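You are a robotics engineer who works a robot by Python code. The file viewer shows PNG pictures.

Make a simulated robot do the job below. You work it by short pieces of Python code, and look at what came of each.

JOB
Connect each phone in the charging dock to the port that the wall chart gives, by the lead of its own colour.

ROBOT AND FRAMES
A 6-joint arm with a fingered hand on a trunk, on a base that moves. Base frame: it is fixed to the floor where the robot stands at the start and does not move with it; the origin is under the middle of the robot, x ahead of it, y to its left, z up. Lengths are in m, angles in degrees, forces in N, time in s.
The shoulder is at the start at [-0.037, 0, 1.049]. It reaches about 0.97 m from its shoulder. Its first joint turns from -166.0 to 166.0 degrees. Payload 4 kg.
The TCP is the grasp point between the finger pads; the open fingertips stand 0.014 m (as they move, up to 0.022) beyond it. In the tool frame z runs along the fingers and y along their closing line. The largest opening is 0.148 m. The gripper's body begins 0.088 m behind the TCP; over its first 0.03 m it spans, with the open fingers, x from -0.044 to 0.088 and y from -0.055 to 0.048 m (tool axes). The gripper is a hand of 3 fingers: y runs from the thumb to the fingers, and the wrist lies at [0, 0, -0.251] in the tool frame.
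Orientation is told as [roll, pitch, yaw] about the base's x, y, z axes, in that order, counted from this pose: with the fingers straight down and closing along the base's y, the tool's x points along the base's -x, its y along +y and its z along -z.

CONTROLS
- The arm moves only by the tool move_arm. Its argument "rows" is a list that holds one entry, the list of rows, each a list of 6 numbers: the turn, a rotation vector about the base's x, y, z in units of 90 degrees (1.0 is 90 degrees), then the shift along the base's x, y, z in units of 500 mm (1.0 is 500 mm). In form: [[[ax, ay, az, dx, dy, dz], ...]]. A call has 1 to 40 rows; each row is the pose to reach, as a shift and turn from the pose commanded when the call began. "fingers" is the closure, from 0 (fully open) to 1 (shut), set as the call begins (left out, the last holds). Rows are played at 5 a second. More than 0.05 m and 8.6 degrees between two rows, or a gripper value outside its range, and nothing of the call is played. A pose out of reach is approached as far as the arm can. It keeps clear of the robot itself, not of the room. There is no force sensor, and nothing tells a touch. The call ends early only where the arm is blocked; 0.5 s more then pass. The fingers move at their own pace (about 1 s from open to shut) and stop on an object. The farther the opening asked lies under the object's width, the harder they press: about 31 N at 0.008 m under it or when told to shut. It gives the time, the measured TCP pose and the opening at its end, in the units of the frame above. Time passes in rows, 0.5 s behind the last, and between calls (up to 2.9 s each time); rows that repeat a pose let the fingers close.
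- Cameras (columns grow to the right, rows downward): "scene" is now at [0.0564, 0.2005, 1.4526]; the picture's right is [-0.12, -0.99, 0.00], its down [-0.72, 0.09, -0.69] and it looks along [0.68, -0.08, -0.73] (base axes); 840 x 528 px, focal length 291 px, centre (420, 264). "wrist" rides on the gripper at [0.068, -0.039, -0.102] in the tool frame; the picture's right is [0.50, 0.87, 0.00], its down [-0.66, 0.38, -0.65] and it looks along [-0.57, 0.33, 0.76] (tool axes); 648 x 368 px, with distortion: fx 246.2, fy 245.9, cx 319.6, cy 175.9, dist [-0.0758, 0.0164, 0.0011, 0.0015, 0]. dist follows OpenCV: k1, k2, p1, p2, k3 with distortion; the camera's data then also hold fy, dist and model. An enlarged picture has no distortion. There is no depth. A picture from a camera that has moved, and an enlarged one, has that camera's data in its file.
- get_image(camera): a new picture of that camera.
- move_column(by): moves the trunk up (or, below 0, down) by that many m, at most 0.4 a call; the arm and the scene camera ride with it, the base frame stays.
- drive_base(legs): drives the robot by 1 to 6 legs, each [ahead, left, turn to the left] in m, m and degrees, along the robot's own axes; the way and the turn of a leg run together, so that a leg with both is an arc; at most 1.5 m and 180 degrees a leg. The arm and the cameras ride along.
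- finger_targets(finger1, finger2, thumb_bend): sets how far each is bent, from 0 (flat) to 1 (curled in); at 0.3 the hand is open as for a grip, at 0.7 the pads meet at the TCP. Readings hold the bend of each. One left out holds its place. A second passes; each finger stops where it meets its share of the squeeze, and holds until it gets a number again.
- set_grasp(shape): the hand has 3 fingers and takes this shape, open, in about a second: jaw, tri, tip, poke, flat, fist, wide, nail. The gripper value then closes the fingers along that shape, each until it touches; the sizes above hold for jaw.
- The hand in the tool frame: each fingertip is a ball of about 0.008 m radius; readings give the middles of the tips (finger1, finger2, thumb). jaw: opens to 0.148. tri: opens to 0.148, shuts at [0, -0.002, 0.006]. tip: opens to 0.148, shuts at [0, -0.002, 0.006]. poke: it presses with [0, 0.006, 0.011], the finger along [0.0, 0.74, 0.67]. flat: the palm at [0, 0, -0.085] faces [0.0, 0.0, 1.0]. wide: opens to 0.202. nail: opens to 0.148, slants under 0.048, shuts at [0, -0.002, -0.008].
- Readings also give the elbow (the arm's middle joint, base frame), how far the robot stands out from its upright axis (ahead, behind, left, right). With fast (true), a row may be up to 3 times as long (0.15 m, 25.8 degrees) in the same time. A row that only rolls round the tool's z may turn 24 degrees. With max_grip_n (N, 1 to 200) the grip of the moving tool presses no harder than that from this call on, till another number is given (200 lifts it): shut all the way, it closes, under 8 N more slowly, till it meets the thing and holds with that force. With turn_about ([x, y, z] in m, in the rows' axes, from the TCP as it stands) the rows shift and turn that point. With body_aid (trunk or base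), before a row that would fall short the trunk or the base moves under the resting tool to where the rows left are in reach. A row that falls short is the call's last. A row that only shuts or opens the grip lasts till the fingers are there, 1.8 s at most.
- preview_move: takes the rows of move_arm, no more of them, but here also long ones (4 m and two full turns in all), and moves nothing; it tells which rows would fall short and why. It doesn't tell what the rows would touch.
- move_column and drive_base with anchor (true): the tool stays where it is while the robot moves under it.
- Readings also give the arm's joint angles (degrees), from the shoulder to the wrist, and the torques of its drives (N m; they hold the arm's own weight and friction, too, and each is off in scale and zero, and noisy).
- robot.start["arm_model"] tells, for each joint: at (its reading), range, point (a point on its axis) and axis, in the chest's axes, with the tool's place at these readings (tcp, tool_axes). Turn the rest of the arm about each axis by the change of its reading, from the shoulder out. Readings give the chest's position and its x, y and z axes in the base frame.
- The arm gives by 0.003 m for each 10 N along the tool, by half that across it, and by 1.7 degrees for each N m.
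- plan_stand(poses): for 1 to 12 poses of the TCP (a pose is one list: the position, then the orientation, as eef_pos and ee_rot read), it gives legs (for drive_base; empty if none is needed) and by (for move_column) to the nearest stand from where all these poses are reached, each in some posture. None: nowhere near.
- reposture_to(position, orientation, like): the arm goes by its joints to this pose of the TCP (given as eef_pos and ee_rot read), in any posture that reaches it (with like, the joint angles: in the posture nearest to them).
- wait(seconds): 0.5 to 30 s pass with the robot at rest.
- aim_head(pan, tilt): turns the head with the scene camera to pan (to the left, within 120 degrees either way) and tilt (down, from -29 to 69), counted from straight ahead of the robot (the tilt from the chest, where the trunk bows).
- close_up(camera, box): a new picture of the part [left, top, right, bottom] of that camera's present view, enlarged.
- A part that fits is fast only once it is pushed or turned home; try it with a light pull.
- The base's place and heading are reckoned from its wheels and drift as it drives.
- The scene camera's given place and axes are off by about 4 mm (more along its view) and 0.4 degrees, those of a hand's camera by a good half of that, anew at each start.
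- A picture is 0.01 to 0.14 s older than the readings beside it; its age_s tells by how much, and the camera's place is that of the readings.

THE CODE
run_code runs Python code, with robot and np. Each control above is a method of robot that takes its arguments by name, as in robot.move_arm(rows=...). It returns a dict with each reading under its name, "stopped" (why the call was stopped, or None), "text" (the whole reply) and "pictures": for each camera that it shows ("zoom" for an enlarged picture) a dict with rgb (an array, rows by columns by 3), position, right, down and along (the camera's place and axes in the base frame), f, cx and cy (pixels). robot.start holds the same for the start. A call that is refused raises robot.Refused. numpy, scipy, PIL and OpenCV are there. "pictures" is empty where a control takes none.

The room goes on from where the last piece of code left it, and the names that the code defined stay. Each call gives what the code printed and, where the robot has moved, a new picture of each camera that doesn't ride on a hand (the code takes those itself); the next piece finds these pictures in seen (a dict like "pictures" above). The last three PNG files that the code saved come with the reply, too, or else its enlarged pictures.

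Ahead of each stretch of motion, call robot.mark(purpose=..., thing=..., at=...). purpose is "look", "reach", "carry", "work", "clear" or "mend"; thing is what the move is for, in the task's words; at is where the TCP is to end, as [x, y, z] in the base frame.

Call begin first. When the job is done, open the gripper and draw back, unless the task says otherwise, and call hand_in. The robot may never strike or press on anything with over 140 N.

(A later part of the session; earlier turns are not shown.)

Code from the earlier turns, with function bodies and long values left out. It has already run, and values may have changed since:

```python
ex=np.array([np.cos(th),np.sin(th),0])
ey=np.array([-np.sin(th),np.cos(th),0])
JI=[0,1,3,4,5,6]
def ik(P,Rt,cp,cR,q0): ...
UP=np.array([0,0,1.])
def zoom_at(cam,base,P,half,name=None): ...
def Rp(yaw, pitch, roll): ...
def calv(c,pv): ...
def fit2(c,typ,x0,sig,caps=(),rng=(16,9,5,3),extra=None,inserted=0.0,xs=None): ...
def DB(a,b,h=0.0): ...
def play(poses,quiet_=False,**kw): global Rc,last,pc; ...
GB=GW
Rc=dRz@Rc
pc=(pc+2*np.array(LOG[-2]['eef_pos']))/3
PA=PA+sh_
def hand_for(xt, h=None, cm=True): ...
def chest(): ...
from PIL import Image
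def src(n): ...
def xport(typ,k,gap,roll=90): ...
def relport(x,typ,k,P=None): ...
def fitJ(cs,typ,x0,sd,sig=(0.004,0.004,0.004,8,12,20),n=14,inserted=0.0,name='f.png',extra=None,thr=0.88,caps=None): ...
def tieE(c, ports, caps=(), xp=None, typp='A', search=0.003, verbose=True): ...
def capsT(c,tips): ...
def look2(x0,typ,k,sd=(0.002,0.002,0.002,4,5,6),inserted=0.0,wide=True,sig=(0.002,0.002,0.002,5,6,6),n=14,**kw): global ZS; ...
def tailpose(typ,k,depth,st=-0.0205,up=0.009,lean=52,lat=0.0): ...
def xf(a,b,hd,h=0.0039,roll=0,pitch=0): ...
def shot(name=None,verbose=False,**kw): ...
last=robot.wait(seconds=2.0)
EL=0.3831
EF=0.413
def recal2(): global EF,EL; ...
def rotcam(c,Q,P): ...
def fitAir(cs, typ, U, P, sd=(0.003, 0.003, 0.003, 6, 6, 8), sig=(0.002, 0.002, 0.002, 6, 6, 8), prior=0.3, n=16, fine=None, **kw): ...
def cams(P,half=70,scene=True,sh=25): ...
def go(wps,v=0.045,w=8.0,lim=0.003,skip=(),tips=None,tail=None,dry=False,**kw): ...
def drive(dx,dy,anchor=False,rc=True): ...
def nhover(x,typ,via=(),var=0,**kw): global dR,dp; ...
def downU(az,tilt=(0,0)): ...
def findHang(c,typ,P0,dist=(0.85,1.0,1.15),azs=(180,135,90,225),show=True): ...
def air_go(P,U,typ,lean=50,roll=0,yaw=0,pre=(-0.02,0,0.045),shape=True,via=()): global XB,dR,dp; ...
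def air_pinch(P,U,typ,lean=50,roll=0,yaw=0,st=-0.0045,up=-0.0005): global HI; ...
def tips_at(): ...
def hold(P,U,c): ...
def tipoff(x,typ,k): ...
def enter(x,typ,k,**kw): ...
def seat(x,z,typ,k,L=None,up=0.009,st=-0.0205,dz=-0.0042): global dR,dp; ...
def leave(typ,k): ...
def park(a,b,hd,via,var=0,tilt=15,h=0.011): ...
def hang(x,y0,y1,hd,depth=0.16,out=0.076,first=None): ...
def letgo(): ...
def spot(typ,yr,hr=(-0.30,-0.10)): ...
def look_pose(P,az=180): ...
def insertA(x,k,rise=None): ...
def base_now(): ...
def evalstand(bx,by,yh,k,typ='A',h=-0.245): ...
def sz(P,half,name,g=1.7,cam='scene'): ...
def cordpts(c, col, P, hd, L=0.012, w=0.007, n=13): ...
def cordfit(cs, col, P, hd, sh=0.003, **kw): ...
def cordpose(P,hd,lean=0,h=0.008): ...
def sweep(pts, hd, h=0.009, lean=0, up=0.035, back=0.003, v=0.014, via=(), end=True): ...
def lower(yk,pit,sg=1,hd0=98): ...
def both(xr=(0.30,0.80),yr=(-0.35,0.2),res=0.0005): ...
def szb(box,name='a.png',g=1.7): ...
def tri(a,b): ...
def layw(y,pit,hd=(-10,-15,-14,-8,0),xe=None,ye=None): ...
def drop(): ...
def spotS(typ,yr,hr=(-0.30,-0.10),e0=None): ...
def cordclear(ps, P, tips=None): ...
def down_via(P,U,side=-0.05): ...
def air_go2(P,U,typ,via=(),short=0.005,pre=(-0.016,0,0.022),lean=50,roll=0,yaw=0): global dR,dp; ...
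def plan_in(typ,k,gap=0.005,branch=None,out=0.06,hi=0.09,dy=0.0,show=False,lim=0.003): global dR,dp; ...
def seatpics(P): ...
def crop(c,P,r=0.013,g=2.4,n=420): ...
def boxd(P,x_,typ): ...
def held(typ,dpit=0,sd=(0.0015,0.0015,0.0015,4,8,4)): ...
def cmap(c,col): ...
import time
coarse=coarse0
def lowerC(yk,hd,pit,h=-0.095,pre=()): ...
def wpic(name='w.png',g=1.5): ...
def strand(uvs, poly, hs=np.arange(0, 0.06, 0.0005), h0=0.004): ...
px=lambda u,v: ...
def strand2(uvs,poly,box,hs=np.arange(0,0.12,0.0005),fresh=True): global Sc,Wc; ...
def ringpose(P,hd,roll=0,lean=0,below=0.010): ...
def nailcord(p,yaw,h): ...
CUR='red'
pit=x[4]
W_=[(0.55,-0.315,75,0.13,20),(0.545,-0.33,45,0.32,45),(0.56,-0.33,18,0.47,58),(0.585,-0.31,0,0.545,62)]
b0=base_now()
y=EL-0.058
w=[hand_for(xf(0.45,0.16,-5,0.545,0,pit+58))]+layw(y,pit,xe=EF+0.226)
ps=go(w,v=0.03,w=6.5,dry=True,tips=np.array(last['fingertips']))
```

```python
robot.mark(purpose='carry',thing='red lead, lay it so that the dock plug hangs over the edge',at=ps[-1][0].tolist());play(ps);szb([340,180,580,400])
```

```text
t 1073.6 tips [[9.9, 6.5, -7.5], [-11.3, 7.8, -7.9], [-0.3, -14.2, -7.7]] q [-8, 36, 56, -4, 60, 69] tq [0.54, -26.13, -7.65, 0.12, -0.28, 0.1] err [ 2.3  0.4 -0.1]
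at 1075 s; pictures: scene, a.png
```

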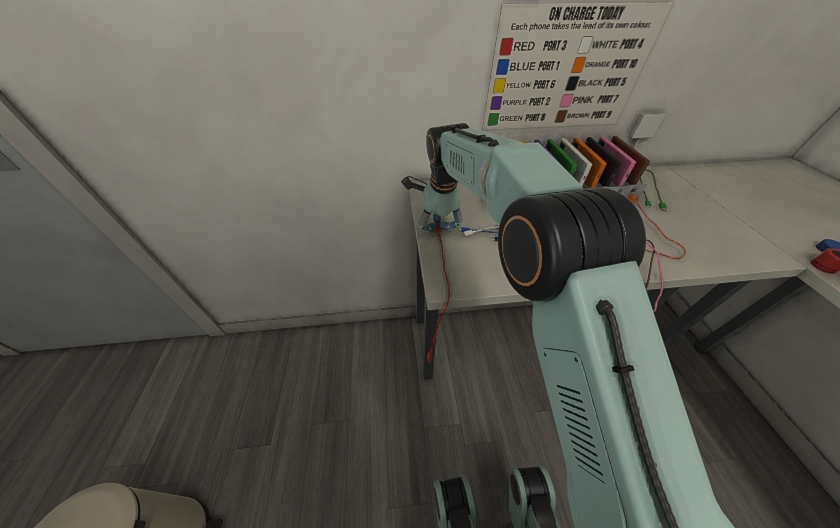

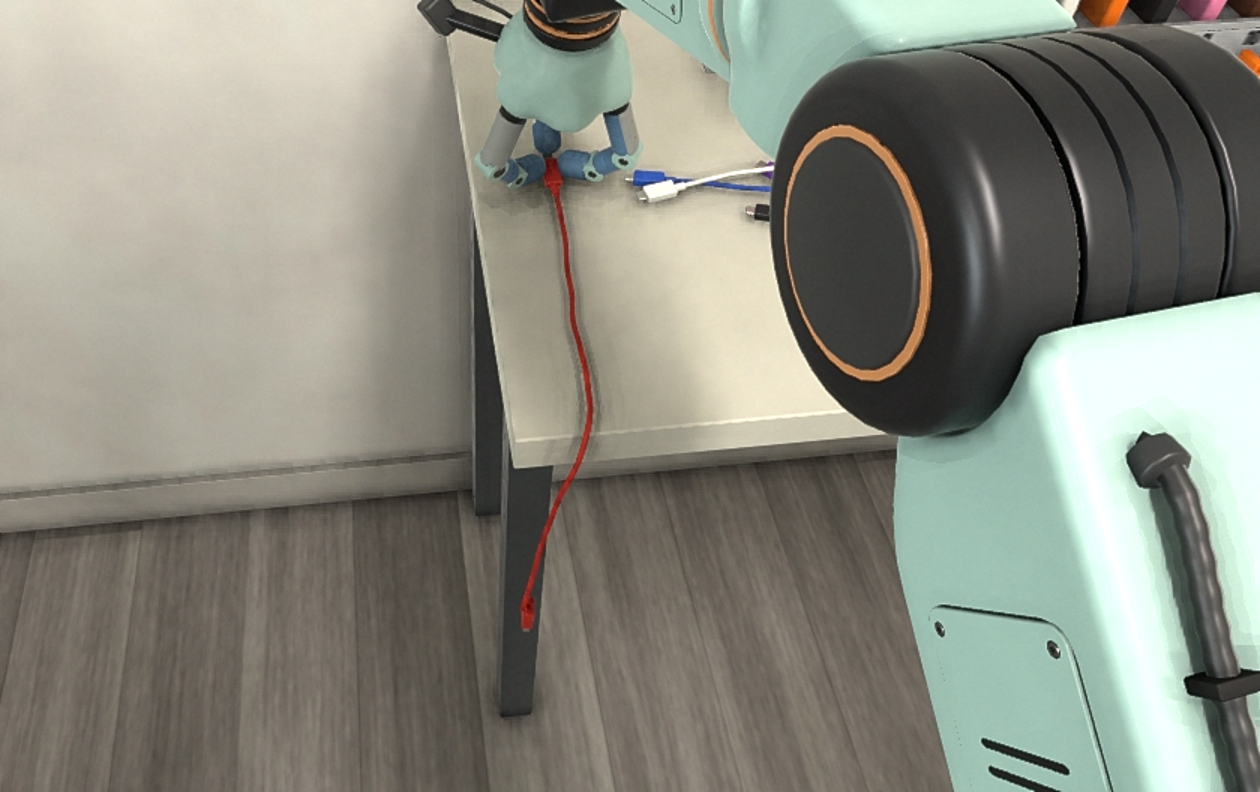

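```python
drop();szb([340,180,580,400])
```

```text
t 1078.1 tips [[22.8, 12.9, -7.9], [-22.1, 13.4, -8.1], [-0.1, -25.7, -8.1]] q [-8, 28, 61, -4, 64, 69] tq [0.06, -23.82, -8.1, 0.15, -0.13, 0.1] err [ 1.8  0.9 -0.2]
at 1079 s; pictures: scene, a.png
```

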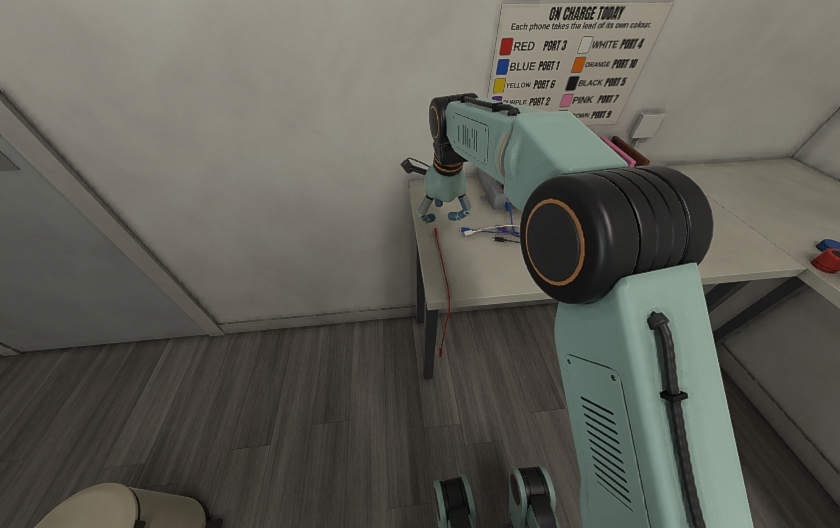

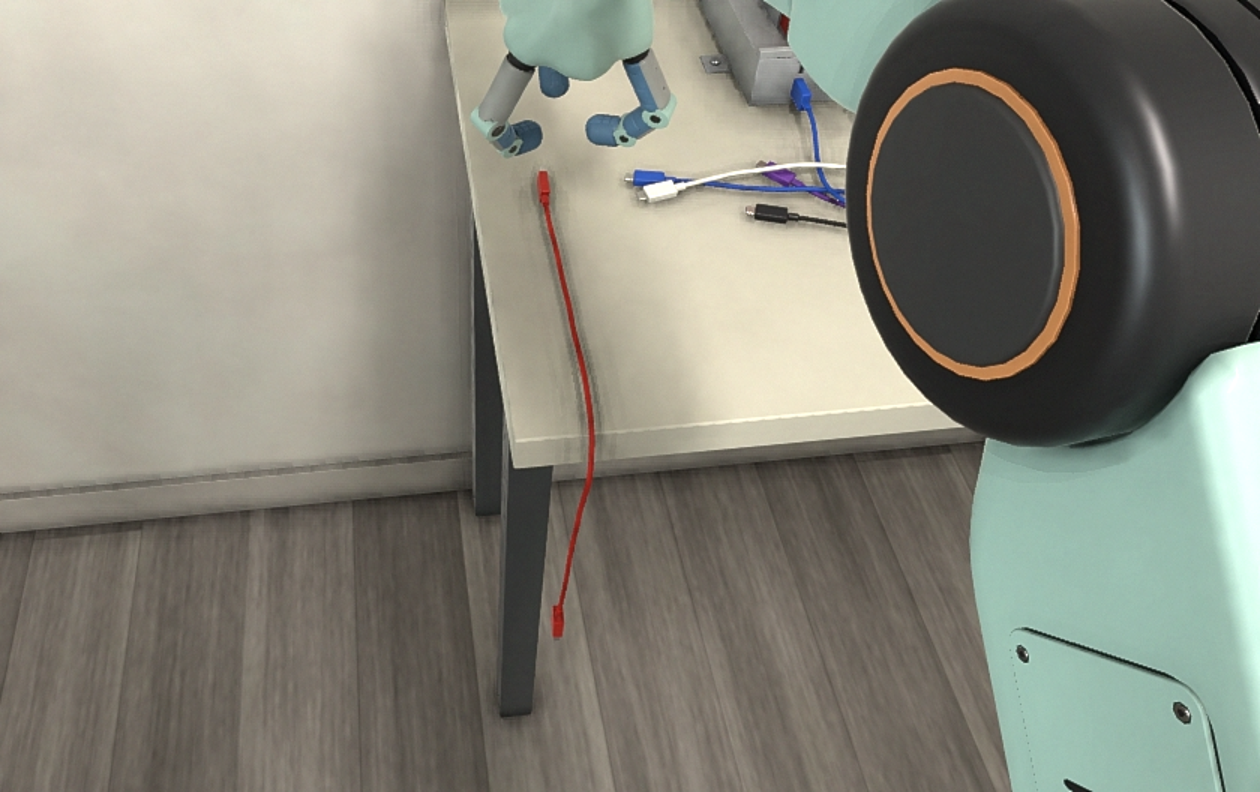

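```python
Pd,Ud,zS=spotS('A',(y-0.05,y+0.04),hr=(-0.28,-0.18))
assert abs(Ud[:,2]@ey)<0.6 and Ud[2,0]<-0.9
Pd,Ud=air_go2(Pd,Ud,'A',down_via(Pd,Ud))
```

```text
blob 369 280 9.9643 [ 426.  339. -253.]
78 102 116 [ 424.7  339.9 -248. ] nose [-0.01  0.01 -1.  ] up [-1.    0.07  0.01]
77 102 116 [ 424.9  339.9 -248.3] nose [-0.01  0.01 -1.  ] up [-1.    0.07  0.01]
77 102 116 [ 424.9  339.9 -248.3] nose [-0.01  0.01 -1.  ] up [-1.    0.07  0.01]
77 102 116 [ 424.9  339.9 -248.4] nose [-0.01  0.01 -1.  ] up [-1.    0.07  0.01]
rows 20 way [[-8, 28, 61, -4, 64, 69], [-8, -4, 109, -2, 61, 19], [-11, 0, 132, -9, 27, 18], [-18, 24, 135, 43, -17, -22], [-20, 36, 137, 25, -47, -2], [-19, 39, 134, 24, -46, -2]] J2min -5 J3 61 138 |J5|min 1
clearance all > 12 mm
t 1080.3 bend [0.67, 0.67, 0.61] tips [[17.7, 10.0, -4.9], [-16.9, 10.9, -5.1], [-0.1, -11.7, -11.0]] 
t 1085.0 tips [[19.8, 12.1, 6.3], [-19.7, 11.2, 6.1], [0.2, 28.1, -38.6]] q [-19, 38, 134, 24, -45, -2] tq [-0.37, -18.92, -0.36, -0.04, -0.56, 0.17] err [ 1.8  1.5 -0.8]
no ports in view
fitJ A [ 423.33  346.43 -249.84] [-22.8  -4.9  84.7] inl ['125/180'] sd [0.36 0.37 0.51] [0.6 0.9 0.7]
  plug frame: L [ -1.3   1.9 -13.1] R [-4.  -2.8 26.1] heights L,R [-249.  -249.9] hand [ 0.2 50.1  0. ]
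air [ 426.3  334.6 -243.9] nose [ 0.07 -0.06 -1.  ] up [-1.   -0.03 -0.07] tips [[-4.0, -26.1, -2.8], [-1.3, 13.1, 1.9], [-48.8, -5.0, 11.9]] hand [-3.5 54.7  5.6]
at 1085 s; pictures: scene, w.png, f.png
```

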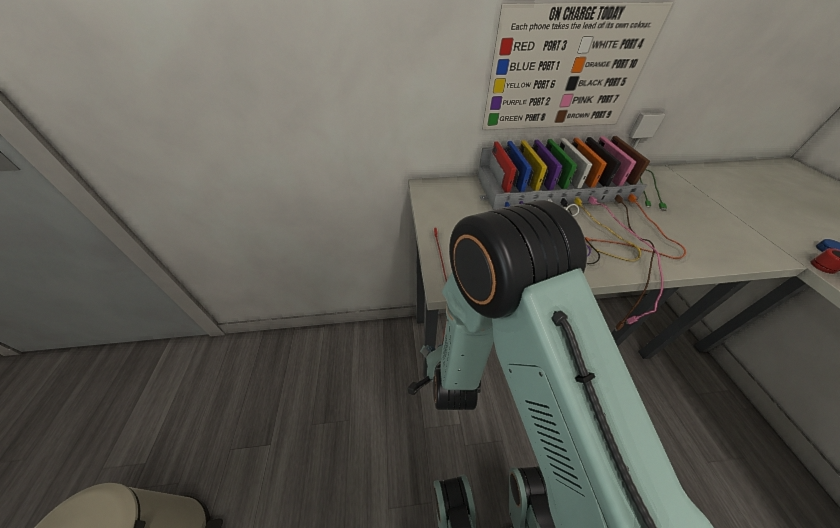

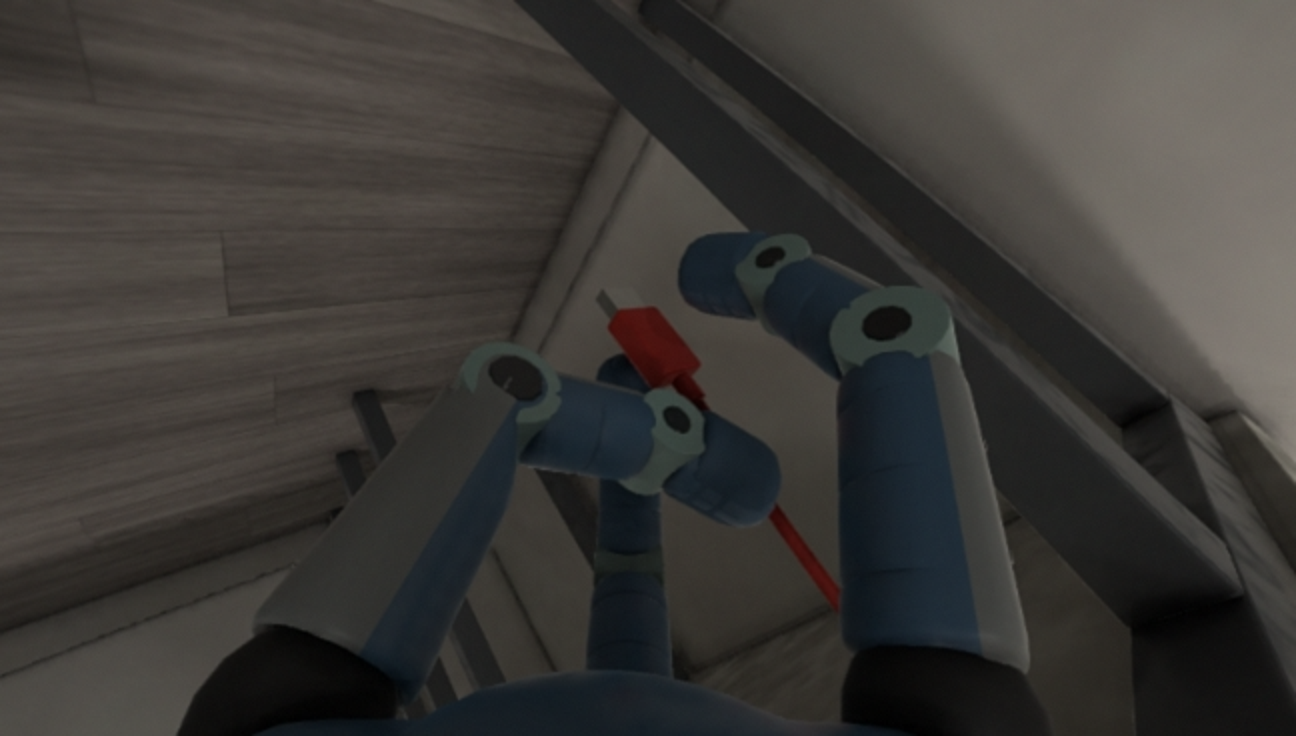

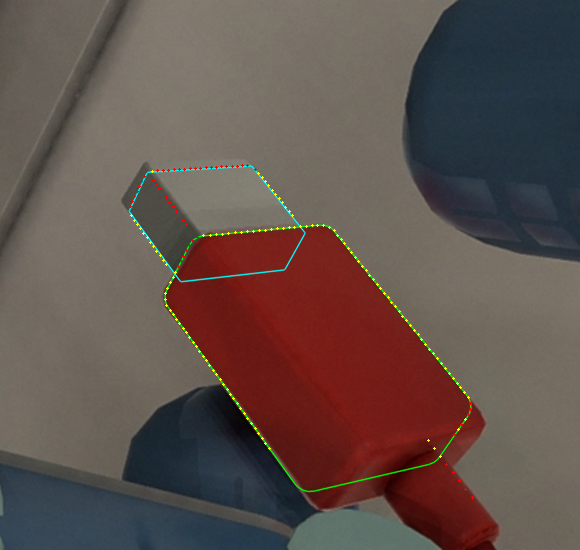

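```python
def refit(Pd,Ud,typ,fs=(0.88,0.94,1.0,1.06)):
    cs=cams(Pd,scene=False);o=np.array(cs[0]['position']);res=[]
    for f_ in fs:
        P=o+(Pd-o)*f_;cq=rotcam(cs[0],Ud.T,P);x1=coarse([cq],typ,CUR,np.r_[P,0,0,90],(0.002,0.002,0.002,6,6,8),prior=0.1)
        try: q=fit2(cq,typ,x1,(0.01,0.01,0.01,12,12,15),(),xs=x1,rng=(10,6,3))
        except Exception as e: continue
        x2=q['x'];res.append((q['sc'],P+Ud@(x2[:3]-P),Ud@Rp(x2[3],x2[4],x2[5]-90)))
    res.sort(key=lambda r:-r[0]);print([round(r[0]) for r in res])
    return fitAir(cs,typ,res[0][2],res[0][1],sd=(0.0005,0.0005,0.0005,1,1,1))
Pd,Ud=refit(Pd,Ud,'A')
```

```text
no ports in view
[147, 146, 143, 24]
fitJ A [ 421.61  338.44 -240.39] [-26.4  -0.1  90. ] inl ['177/186'] sd [0.11 0.13 0.18] [0.3 0.4 0.3]
  plug frame: L [  1.7  -4.2 -16.6] R [ 0.7 -4.9 22.9] heights L,R [-244.6 -245.3] hand [-0.8 50.9 -0.1]
air [ 421.6  338.4 -240.4] nose [ 0.   -0.01 -1.  ] up [-1.    0.07 -0.  ] tips [[0.7, -22.9, -4.9], [1.7, 16.6, -4.2], [-44.0, -2.6, 10.8]] hand [-0.8 51.  -0.1]
at 1085 s; pictures: w.png, f.png
```

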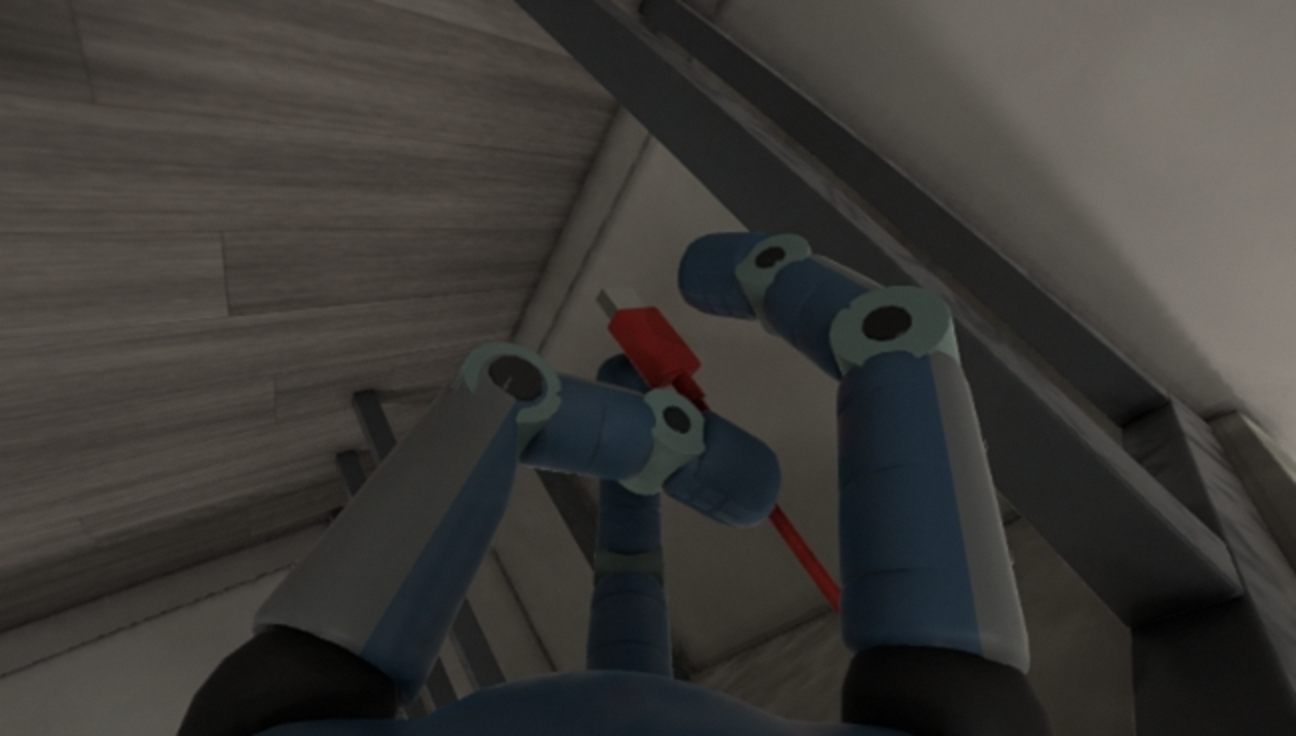

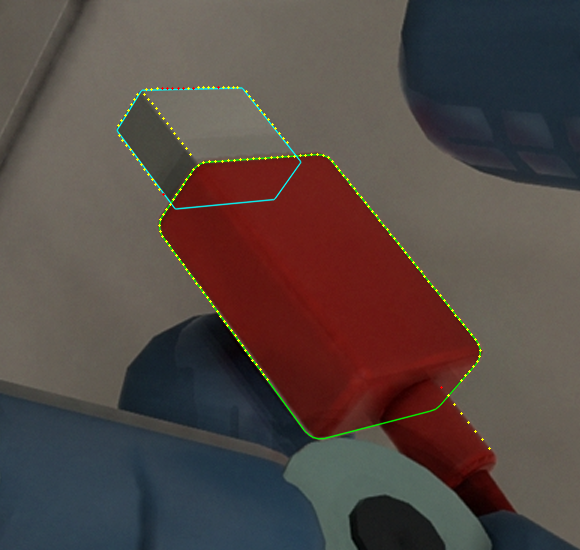

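```python
Pd,Ud=air_pinch(Pd,Ud,'A',lean=51,st=-0.0045,up=0.001);print(tips_at());assert abs(tips_at()[2])<3.2
ps=plan_in('A',3,dy=-0.06,branch=-1,show=True)
```

```text
t 1085.8 tips [[19.8, 12.1, 6.3], [-19.7, 11.2, 6.1], [0.2, 28.1, -38.6]] q [-19, 37, 134, 25, -45, -4] tq [-0.8, -18.72, -0.72, 0.2, -0.53, 0.14] err [-0.5  0.3 -1.1]
t 1087.0 bend [0.68, 0.68, 1.0] tips [[9.6, 5.1, 6.7], [-9.9, 4.5, 7.4], [0.2, 28.1, -38.6]] 
no ports in view
fitJ A [ 423.6   339.05 -241.51] [-26.9   0.9  90.1] inl ['102/117'] sd [0.54 0.49 0.7 ] [0.4 0.6 0.7]
  plug frame: L [-4.3  2.6 -7.7] R [-5.2  2.6 11.8] heights L,R [-239. -239.] hand [-0.4 51.  -0.1]
air [ 422.6  336.9 -241.9] nose [-0.01  0.   -1.  ] up [-1.    0.07  0.01] tips [[-5.2, -11.8, 2.6], [-4.3, 7.7, 2.6], [-54.7, -2.4, 14.0]] hand [ 0.  50.2 -0.2]
ray fix -2.5; tips at [-3.7 -0.8  0.8]
[-3.7074 -0.8     0.7845]
branch [22, 29, 81, -109, -21, -80] vert False rows 28 clear 5.1 A4r J3max 158 ok False
branch [22, 29, 81, -109, -21, -80] vert True rows 35 clear 5.1 A4r J3max 138 ok True
[ 406.  336. -228.] [-0.04  0.02 -1.  ] [-18.  35. 135.  25. -42.  -3.]
[ 378.  323. -185.] [-0.24  0.14 -0.96] [-13.  22. 138.  19. -20.   2.]
[ 359.  306. -127.] [-0.43  0.2  -0.88] [ -7.  11. 134.  12.   8.   8.]
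[351. 288. -43.] [-0.55  0.15 -0.82] [ -6.   0. 127.   3.  33.  12.]
[346. 270.  22.] [-0.5  -0.05 -0.87] [ -8.  -9. 126.  -9.  40.  13.]
[365. 248.  53.] [-0.35 -0.26 -0.9 ] [ -8. -13. 127. -19.  36.   7.]
[395. 223.  73.] [-0.19 -0.45 -0.87] [ -6. -14. 127. -27.  31.  -2.]
[427. 200.  86.] [-0.02 -0.6  -0.8 ] [ -2. -13. 126. -34.  25. -12.]
[454. 179.  93.] [ 0.14 -0.72 -0.68] [  1. -11. 125. -41.  18. -22.]
[477. 160.  94.] [ 0.31 -0.78 -0.55] [  5.  -8. 124. -48.  12. -33.]
[496. 142.  93.] [ 0.48 -0.78 -0.41] [  9.  -6. 123. -54.   5. -44.]
[515. 124.  91.] [ 0.64 -0.72 -0.27] [ 13.  -3. 122. -61.  -2. -55.]
[535. 105.  87.] [ 0.77 -0.61 -0.16] [ 16.   0. 119. -68.  -8. -65.]
[557.  86.  80.] [ 0.89 -0.46 -0.07] [ 20.   5. 114. -76. -14. -75.]
[585.  66.  71.] [ 0.96 -0.27 -0.01] [ 23.  10. 108. -85. -18. -82.]
[624.  43.  57.] [ 1.   -0.08  0.  ] [ 24.  18.  98. -96. -21. -88.]
[673.  29.  38.] [ 1.    0.01 -0.  ] [  23.   26.   86. -106.  -21.  -84.]
[694.  31.  28.] [1. 0. 0.] [  22.   29.   81. -109.  -21.  -80.]
at 1087 s; pictures: scene, w.png, f.png
```

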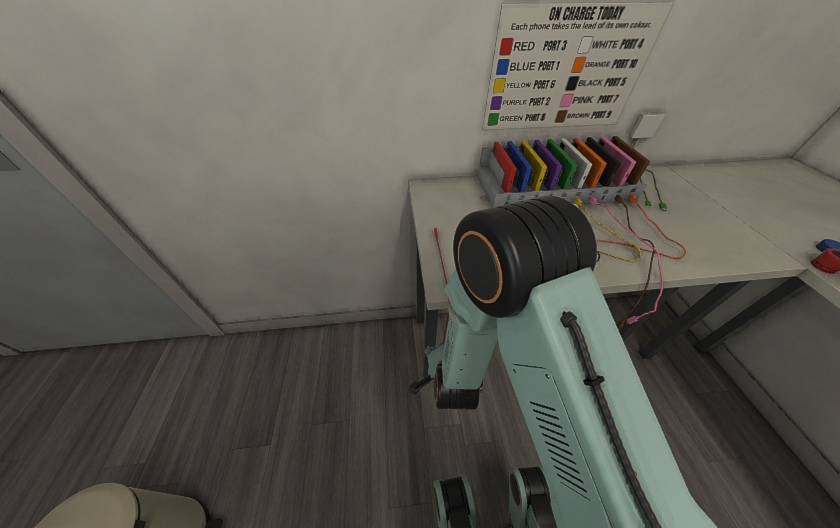

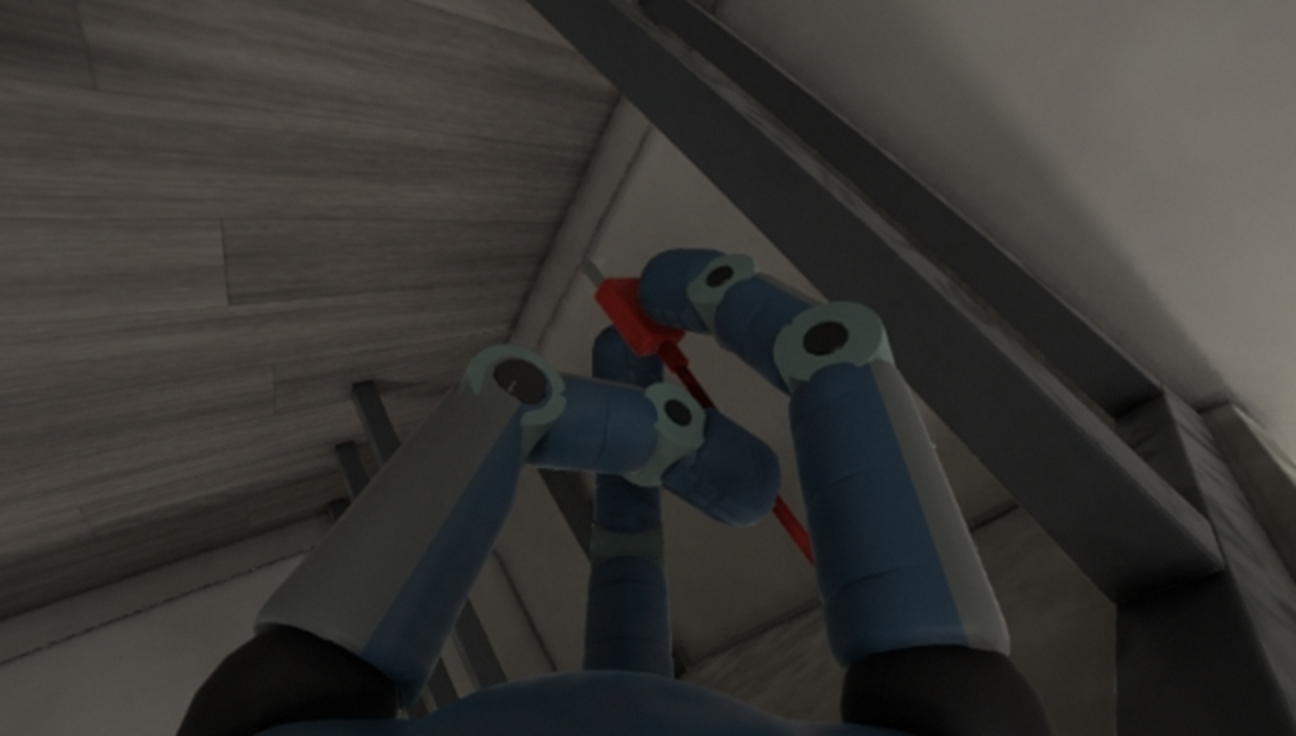

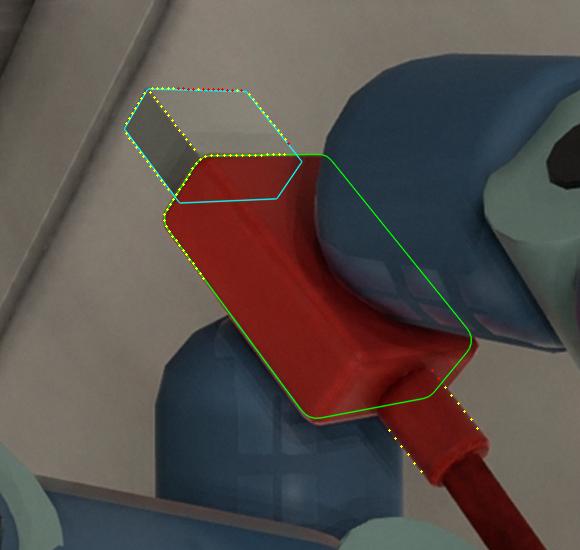

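```python
robot.mark(purpose='carry',thing='red lead, dock plug to port 3',at=ps[-1][0].tolist());play(ps)
x,z=look2(xport('A',3,0.005),'A',3);print(tips_at(),tipoff(x,'A',3))
```

```text
t 1094.6 tips [[9.9, 4.5, 6.0], [-8.7, 4.7, 6.1], [-0.4, 27.4, -39.8]] q [22, 30, 81, -110, -21, -79] tq [2.71, -24.08, -7.43, 0.49, 0.12, -0.04] err [ 1.7  0.9 -0.6]
   tieE n 29 (11 horiz) score 0.34 shift [ 0.09 -0.05]
fitJ A [701.02  32.07  18.71] [-1.1  1.8 88.5] inl ['111/121', '58/70'] sd [0.03 0.07 0.07] [0.2 0.3 0.4]
  plug frame: L [-3.9  0.8 -7.6] R [-3.5  0.6 11. ] heights L,R [19.2 19.5] hand [26.5 50.  -0.3]
  tip rel port: ahead -3.93 left 0.18 up 2.85 | yaw -1.1 pitch 1.8 roll 88.5
[-4.3464 -1.5479  1.5812] [-3.9291  0.1761  2.8538]
at 1098 s; pictures: scene, w.png, f.png
```

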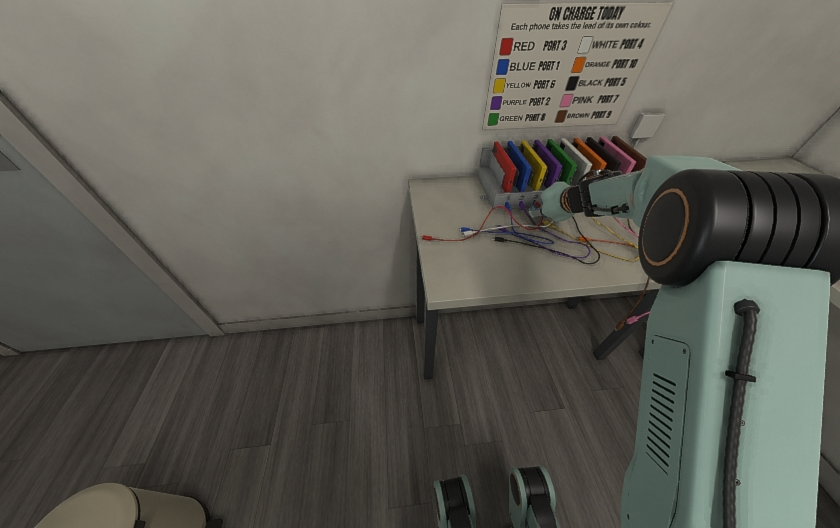

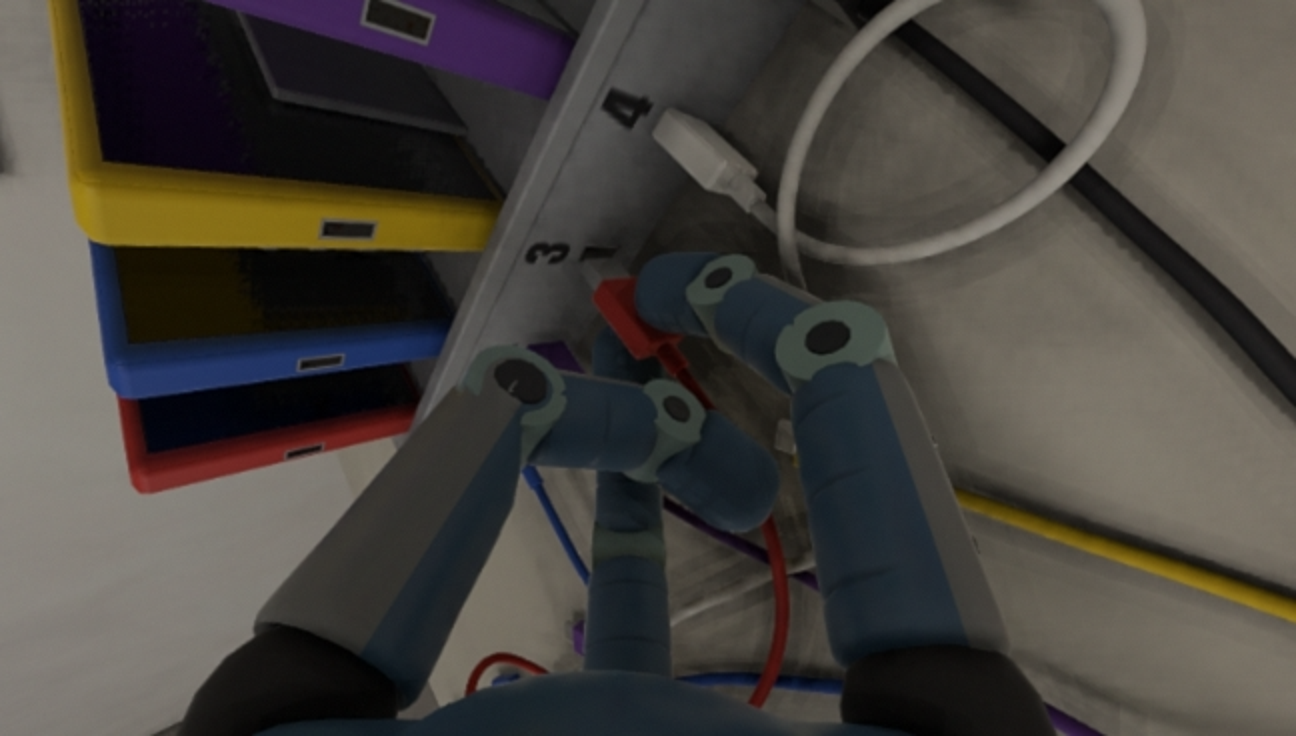

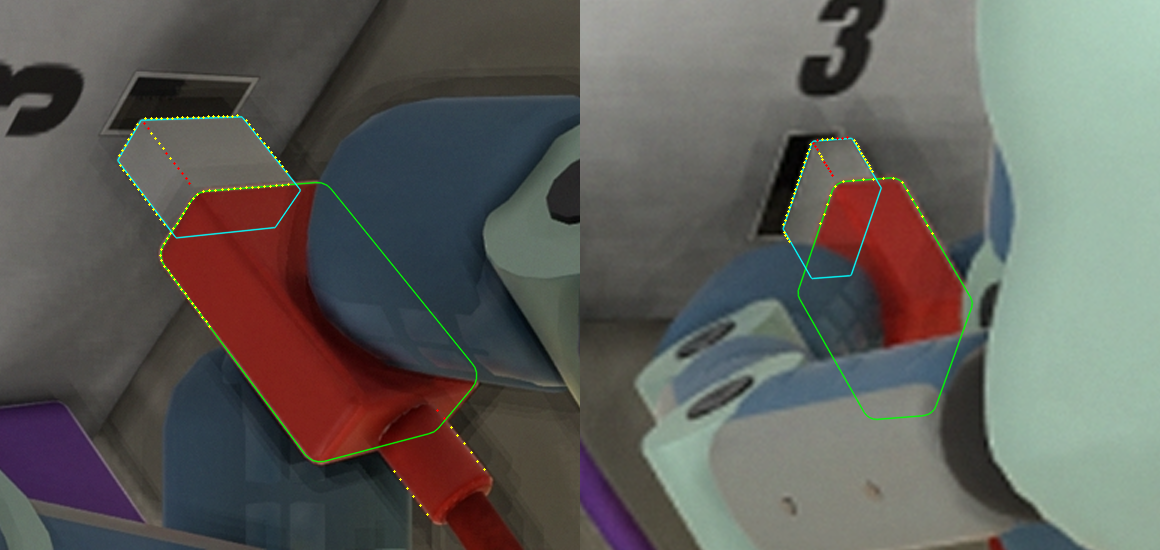

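```python
x,z=insertA(x,3)
```

```text
t 1098.6 tips [[9.9, 4.5, 6.0], [-8.7, 4.7, 6.1], [-0.4, 27.4, -39.8]] q [23, 31, 78, -116, -24, -72] tq [3.25, -24.12, -7.83, 0.49, 0.19, 0.11] err [ 1.8  0.6 -0.7]
   tieE n 20 (7 horiz) score 0.45 shift [ 0.04 -0.06]
fitJ A [703.87  31.55  16.87] [ 0.4 -0.  90.1] inl ['112/121', '51/67'] sd [0.03 0.08 0.08] [0.2 0.3 0.4]
  plug frame: L [-3.8  0.7 -7.8] R [-3.4  0.5 10.8] heights L,R [17.6 17.3] hand [27.9 48.5  1.3]
  tip rel port: ahead -1.07 left 0.20 up 0.37 | yaw 0.4 pitch -0.0 roll 90.1
  tip rel port: ahead -1.07 left 0.20 up 0.37 | yaw 0.4 pitch -0.0 roll 90.1
t 1099.9 tips [[8.2, 7.4, 5.2], [-8.1, 6.9, 5.9], [-0.4, 27.4, -39.8]] q [22, 33, 74, -121, -25, -67] tq [1.97, -25.07, -8.94, 0.89, 0.42, 0.01] err [ 2.6  1.9 -0.7]
   tieE n 17 (6 horiz) score 0.19 shift [-0.17  0.28]
fitJ A [709.46  31.38  16.41] [ 0.2  0.5 89.8] inl ['54/65', '11/18'] sd [0.05 0.14 0.15] [0.6 0.7 1.1]
  plug frame: L [ 2.7  0.6 -7.4] R [2.2 0.2 8.9] heights L,R [17.  16.7] hand [27.9 48.4  1.3]
  tip rel port: ahead 4.53 left -0.07 up 0.09 | yaw 0.2 pitch 0.5 roll 89.8
t 1101.0 bend [0.66, 0.65, 1.0] tips [[13.9, 8.8, 5.2], [-13.8, 10.2, 6.2], [0.1, 27.3, -40.8]] 
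clearance {'table': (8.2, 'F2tip', 0), 'dock': (9.6, 'F1tip', 0), 'A2': (5.8, 'F2m', 0), 'A2r': (0.9, 'F2m', 0), 'A4': (1.9, 'F1m', 0), 'A4r': (-3.4, 'F1m', 0)}
t 1102.3 tips [[14.4, 9.2, 6.1], [-14.7, 9.0, 6.0], [0.1, 28.1, -38.3]] q [23, 28, 84, -100, -20, -89] tq [2.56, -23.54, -7.52, 0.43, 0.12, 0.11] err [1.5 0.3 0.2]
   tieE n 18 (6 horiz) score 0.38 shift [-0.04  0.08]
fitJ A [709.45  31.53  16.23] [-0.5  2.  90.9] inl ['119/127', '46/54'] sd [0.04 0.05 0.05] [0.2 0.3 0.2]
  plug frame: L [-24.1   2.6 -13.3] R [-24.    2.9  15.8] heights L,R [18.2 18. ] hand [26.2 51.6 -0.1]
  tip rel port: ahead 4.50 left -0.15 up 0.44 | yaw -0.5 pitch 2.0 roll 90.9
t 1103.0 tips [[14.4, 9.2, 6.1], [-14.7, 9.0, 6.0], [0.2, 27.9, -38.4]] q [22, 28, 85, -98, -20, -90] tq [2.48, -23.43, -8.02, 0.35, 0.12, 0.12] err [ 0.7  0.4 -0.9]
t 1104.2 bend [0.69, 0.69, 1.0] tips [[7.7, 4.0, 5.3], [-7.1, 5.7, 6.0], [-0.2, 26.5, -38.8]] 
L 17.4 c [ 0.  -0.2 -3.2]
t 1106.0 tips [[7.8, 4.0, 6.3], [-8.5, 4.1, 6.3], [-0.1, 27.3, -42.2]] q [22, 30, 82, -103, -21, -85] tq [-2.83, -23.11, -12.81, 1.57, 0.17, 0.17] err [-5.7 -4.7  1.6]
   tieE: too few edges
   tieE: too few edges
fitJ A [714.21  31.56  16.32] [-0.2  0.2 91.8] inl ['71/71', '22/26'] sd [0.05 0.1  0.09] [0.5 0.6 0.3]
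  plug frame: L [-15.8   7.   -7.9] R [-15.7   7.6   8.4] heights L,R [23.5 23.6] hand [26.3 52.   0.2]
  tip rel port: ahead 9.27 left 0.00 up -0.11 | yaw -0.2 pitch 0.2 roll 91.8
DEPTH [ 9.2693  0.0039 -0.1082]
at 1106 s; pictures: scene, w.png, f.png
```

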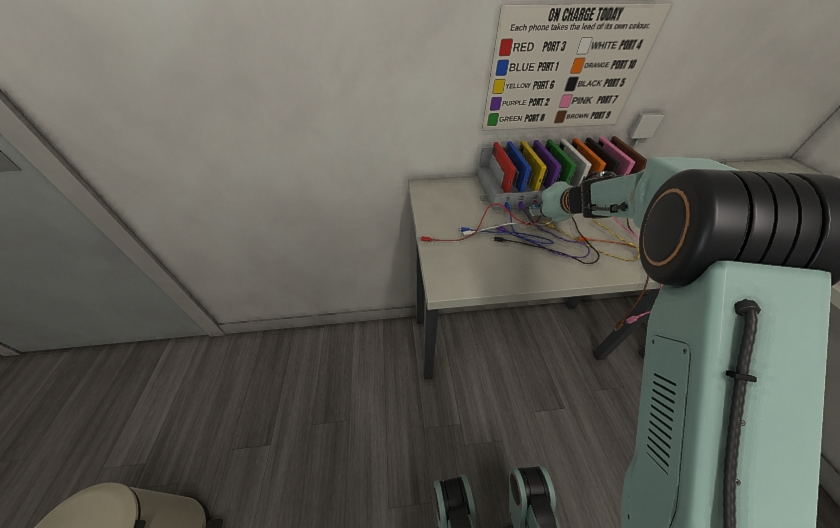

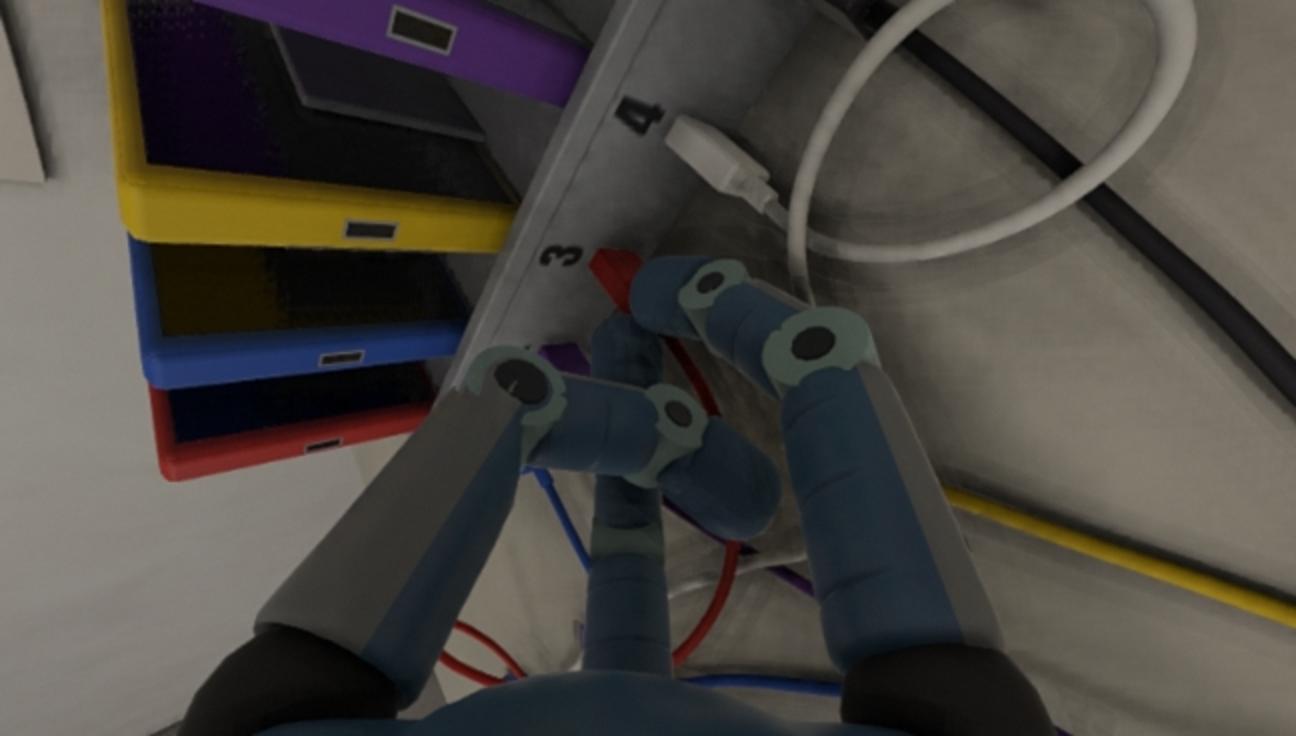

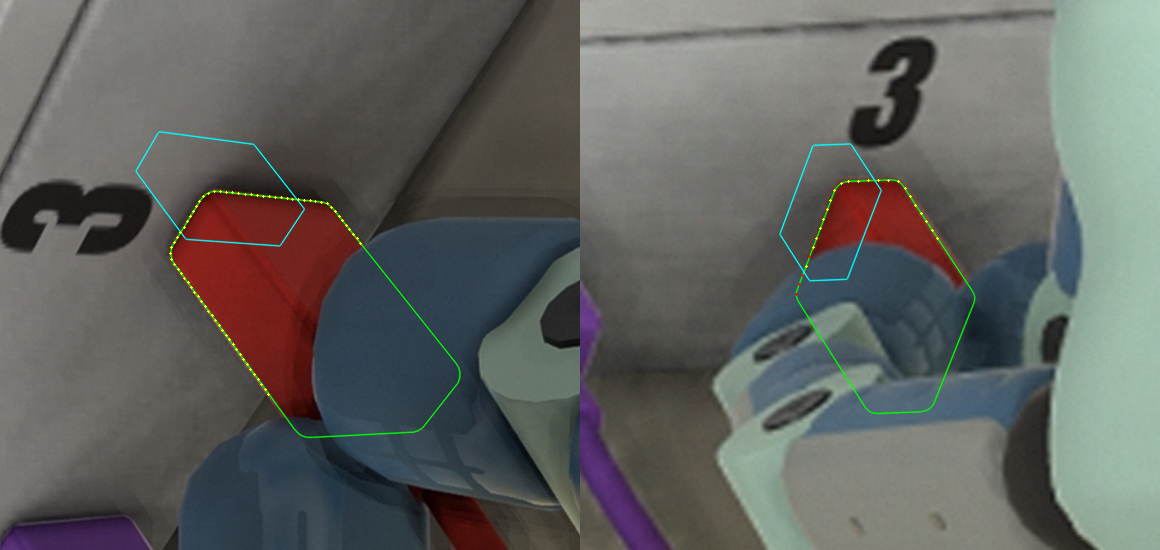

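```python
ps=leave('A',3);robot.mark(purpose='clear',thing='red lead',at=ps[-1][0].tolist())
tg=tailpose('A',7,0.0075,st=-0.024,up=0.013);q0=ik(pc,Rc,*chest(),np.array(last['joint angles']))[0][JI]
yk=PA[6]@ey;p1=ps[-1][0];R=tg[1]
w=[(p1-ex*0.025+UP*0.045,Rc),(DB(0.62,yk+0.07,0.105)-R@GB,R),(tg[0]-ex*0.035+UP*0.04,R),tg]
play(ps);CUR='pink';ps=go(w,dry=True,tips=np.array(last['fingertips']),lim=-0.002,skip=('A7','A7r'),tail=3)
robot.mark(purpose='mend',thing='pink lead, press its dock plug home again',at=tg[0].tolist());play(ps)
x,z=look2(xport('A',7,-0.008),'A',7,sd=(0.002,0.001,0.001,5,5,3),inserted=0.008)
```

```text
t 1107.1 tips [[7.8, 1.9, 7.1], [-6.5, 0.5, 6.0], [-0.1, 27.3, -42.2]] q [23, 25, 86, -102, -22, -87] tq [2.31, -22.01, -7.89, 0.49, 0.02, 0.07] err [ 2.6  0.8 -0.7]
rows 10 way [[23, 25, 86, -102, -22, -87], [25, 19, 89, -109, -24, -80], [36, 22, 83, -110, -35, -82], [40, 35, 68, -113, -39, -80], [37, 42, 60, -114, -37, -77]] J2min 19 J3 60 89 |J5|min 22
clearance all > 12 mm
t 1109.6 tips [[7.8, 1.9, 7.1], [-6.5, 0.5, 6.0], [-0.1, 27.3, -42.2]] q [37, 42, 60, -114, -37, -77] tq [4.3, -26.94, -7.79, 0.81, 0.25, 0.04] err [2.2 0.9 1.2]
   tieE: too few edges
Traceback (most recent call last):
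  File "code597", line 7, in <module>
    x,z=look2(xport('A',7,-0.008),'A',7,sd=(0.002,0.001,0.001,5,5,3),inserted=0.008)
        ~~~~~^^^^^^^^^^^^^^^^^^^^^^^^^^^^^^^^^^^^^^^^^^^^^^^^^^^^^^^^^^^^^^^^^^^^^^^
  File "code281", line 11, in look2
    x=fitJ([zw,zs],typ,x0,(0.0007,0.0007,0.0007,2,2.5,3),sig=sig,inserted=inserted,n=n,**kw);relport(x,typ,k);return x,zw
  File "code196", line 34, in fitJ
    x=best['x'];ims=[]
      ~~~~^^^^^
TypeError: 'NoneType' object is not subscriptable
at 1110 s; pictures: scene, w.png
```

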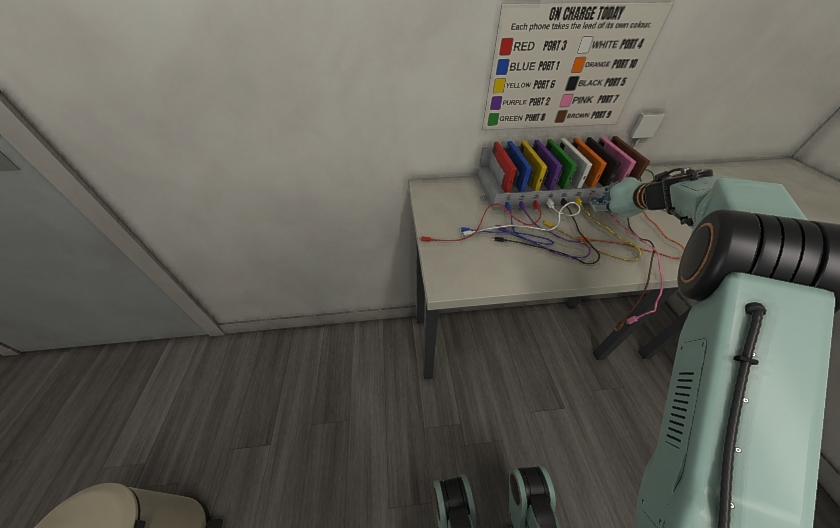

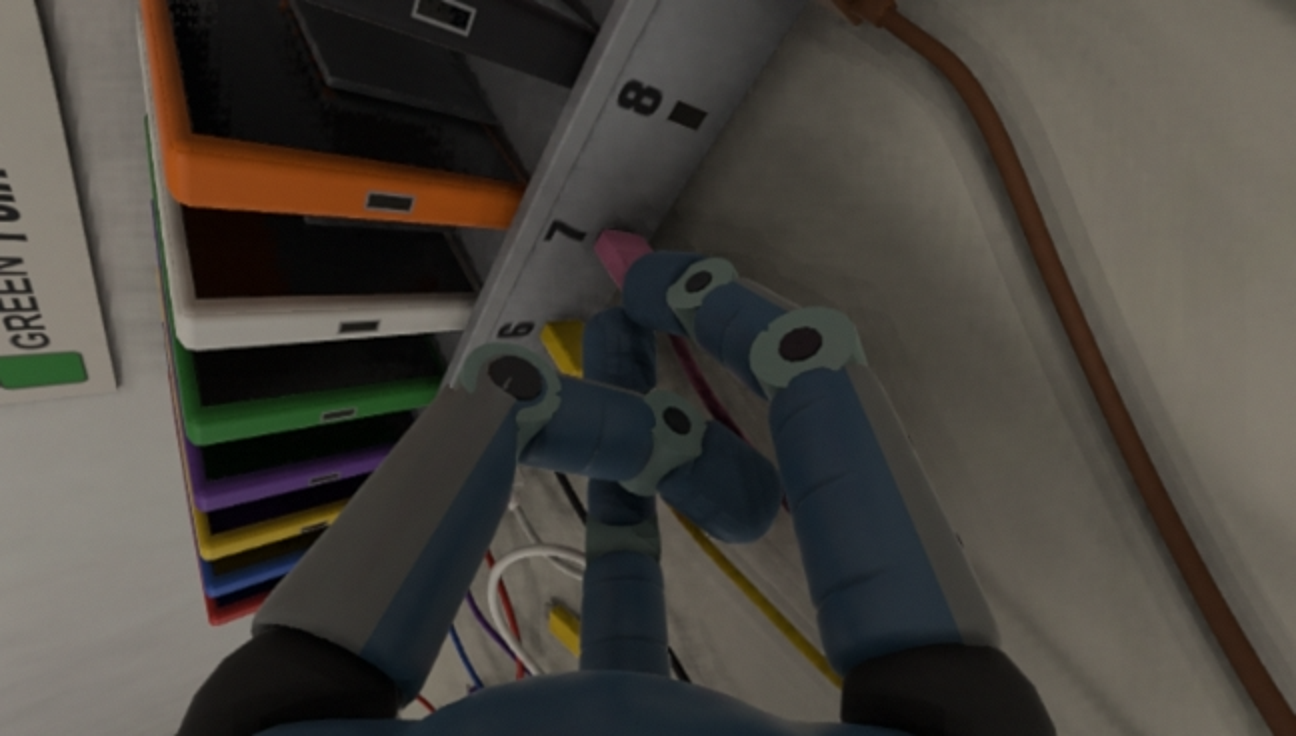

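```python
def look1(x0,typ,k,sd=(0.002,0.001,0.001,5,5,3),inserted=0.0,sig=(0.001,0.0007,0.0007,5,6,4)):
    W,pv=shot(verbose=False);Wc=calv(W,pv);z=calv(zoom_at('wrist',Wc,x0[:3]+ex*0.005,70),pv);Image.fromarray(W['rgb']).resize((1296,736),Image.BICUBIC).save('w.png')
    nb=1 if typ=='A' else 0.02;d=tieE(z,[(typ,k,1),(typ,k-1,nb),(typ,k+1,nb)],capsT(z,last['fingertips']),x0,typ,search=0.0008);z=d if np.linalg.norm(np.array(d['position'])-z['position'])<0.0009 else z
    x0=coarse([z],typ,CUR,x0,sd);x=fitJ([z],typ,x0,(0.0007,0.0007,0.0007,2,2.5,3),sig=sig,inserted=inserted,n=14);relport(x,typ,k);return x,z
x,z=look1(xport('A',7,-0.008),'A',7,inserted=0.008);sz(PA[6],40,'a.png',g=2.2,cam='wrist');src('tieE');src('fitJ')
```

```text
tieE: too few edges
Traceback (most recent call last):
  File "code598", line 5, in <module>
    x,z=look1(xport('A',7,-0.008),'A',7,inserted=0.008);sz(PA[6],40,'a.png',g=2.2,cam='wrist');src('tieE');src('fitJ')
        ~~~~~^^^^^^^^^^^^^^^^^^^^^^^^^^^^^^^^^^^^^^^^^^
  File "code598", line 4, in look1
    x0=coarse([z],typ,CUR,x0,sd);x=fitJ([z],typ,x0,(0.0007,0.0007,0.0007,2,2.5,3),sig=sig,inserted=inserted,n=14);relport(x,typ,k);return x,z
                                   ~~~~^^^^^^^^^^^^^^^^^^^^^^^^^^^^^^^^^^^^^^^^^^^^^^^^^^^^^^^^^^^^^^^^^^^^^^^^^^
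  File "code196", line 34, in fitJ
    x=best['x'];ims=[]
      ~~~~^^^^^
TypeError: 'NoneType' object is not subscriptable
at 1110 s; pictures: w.png
```

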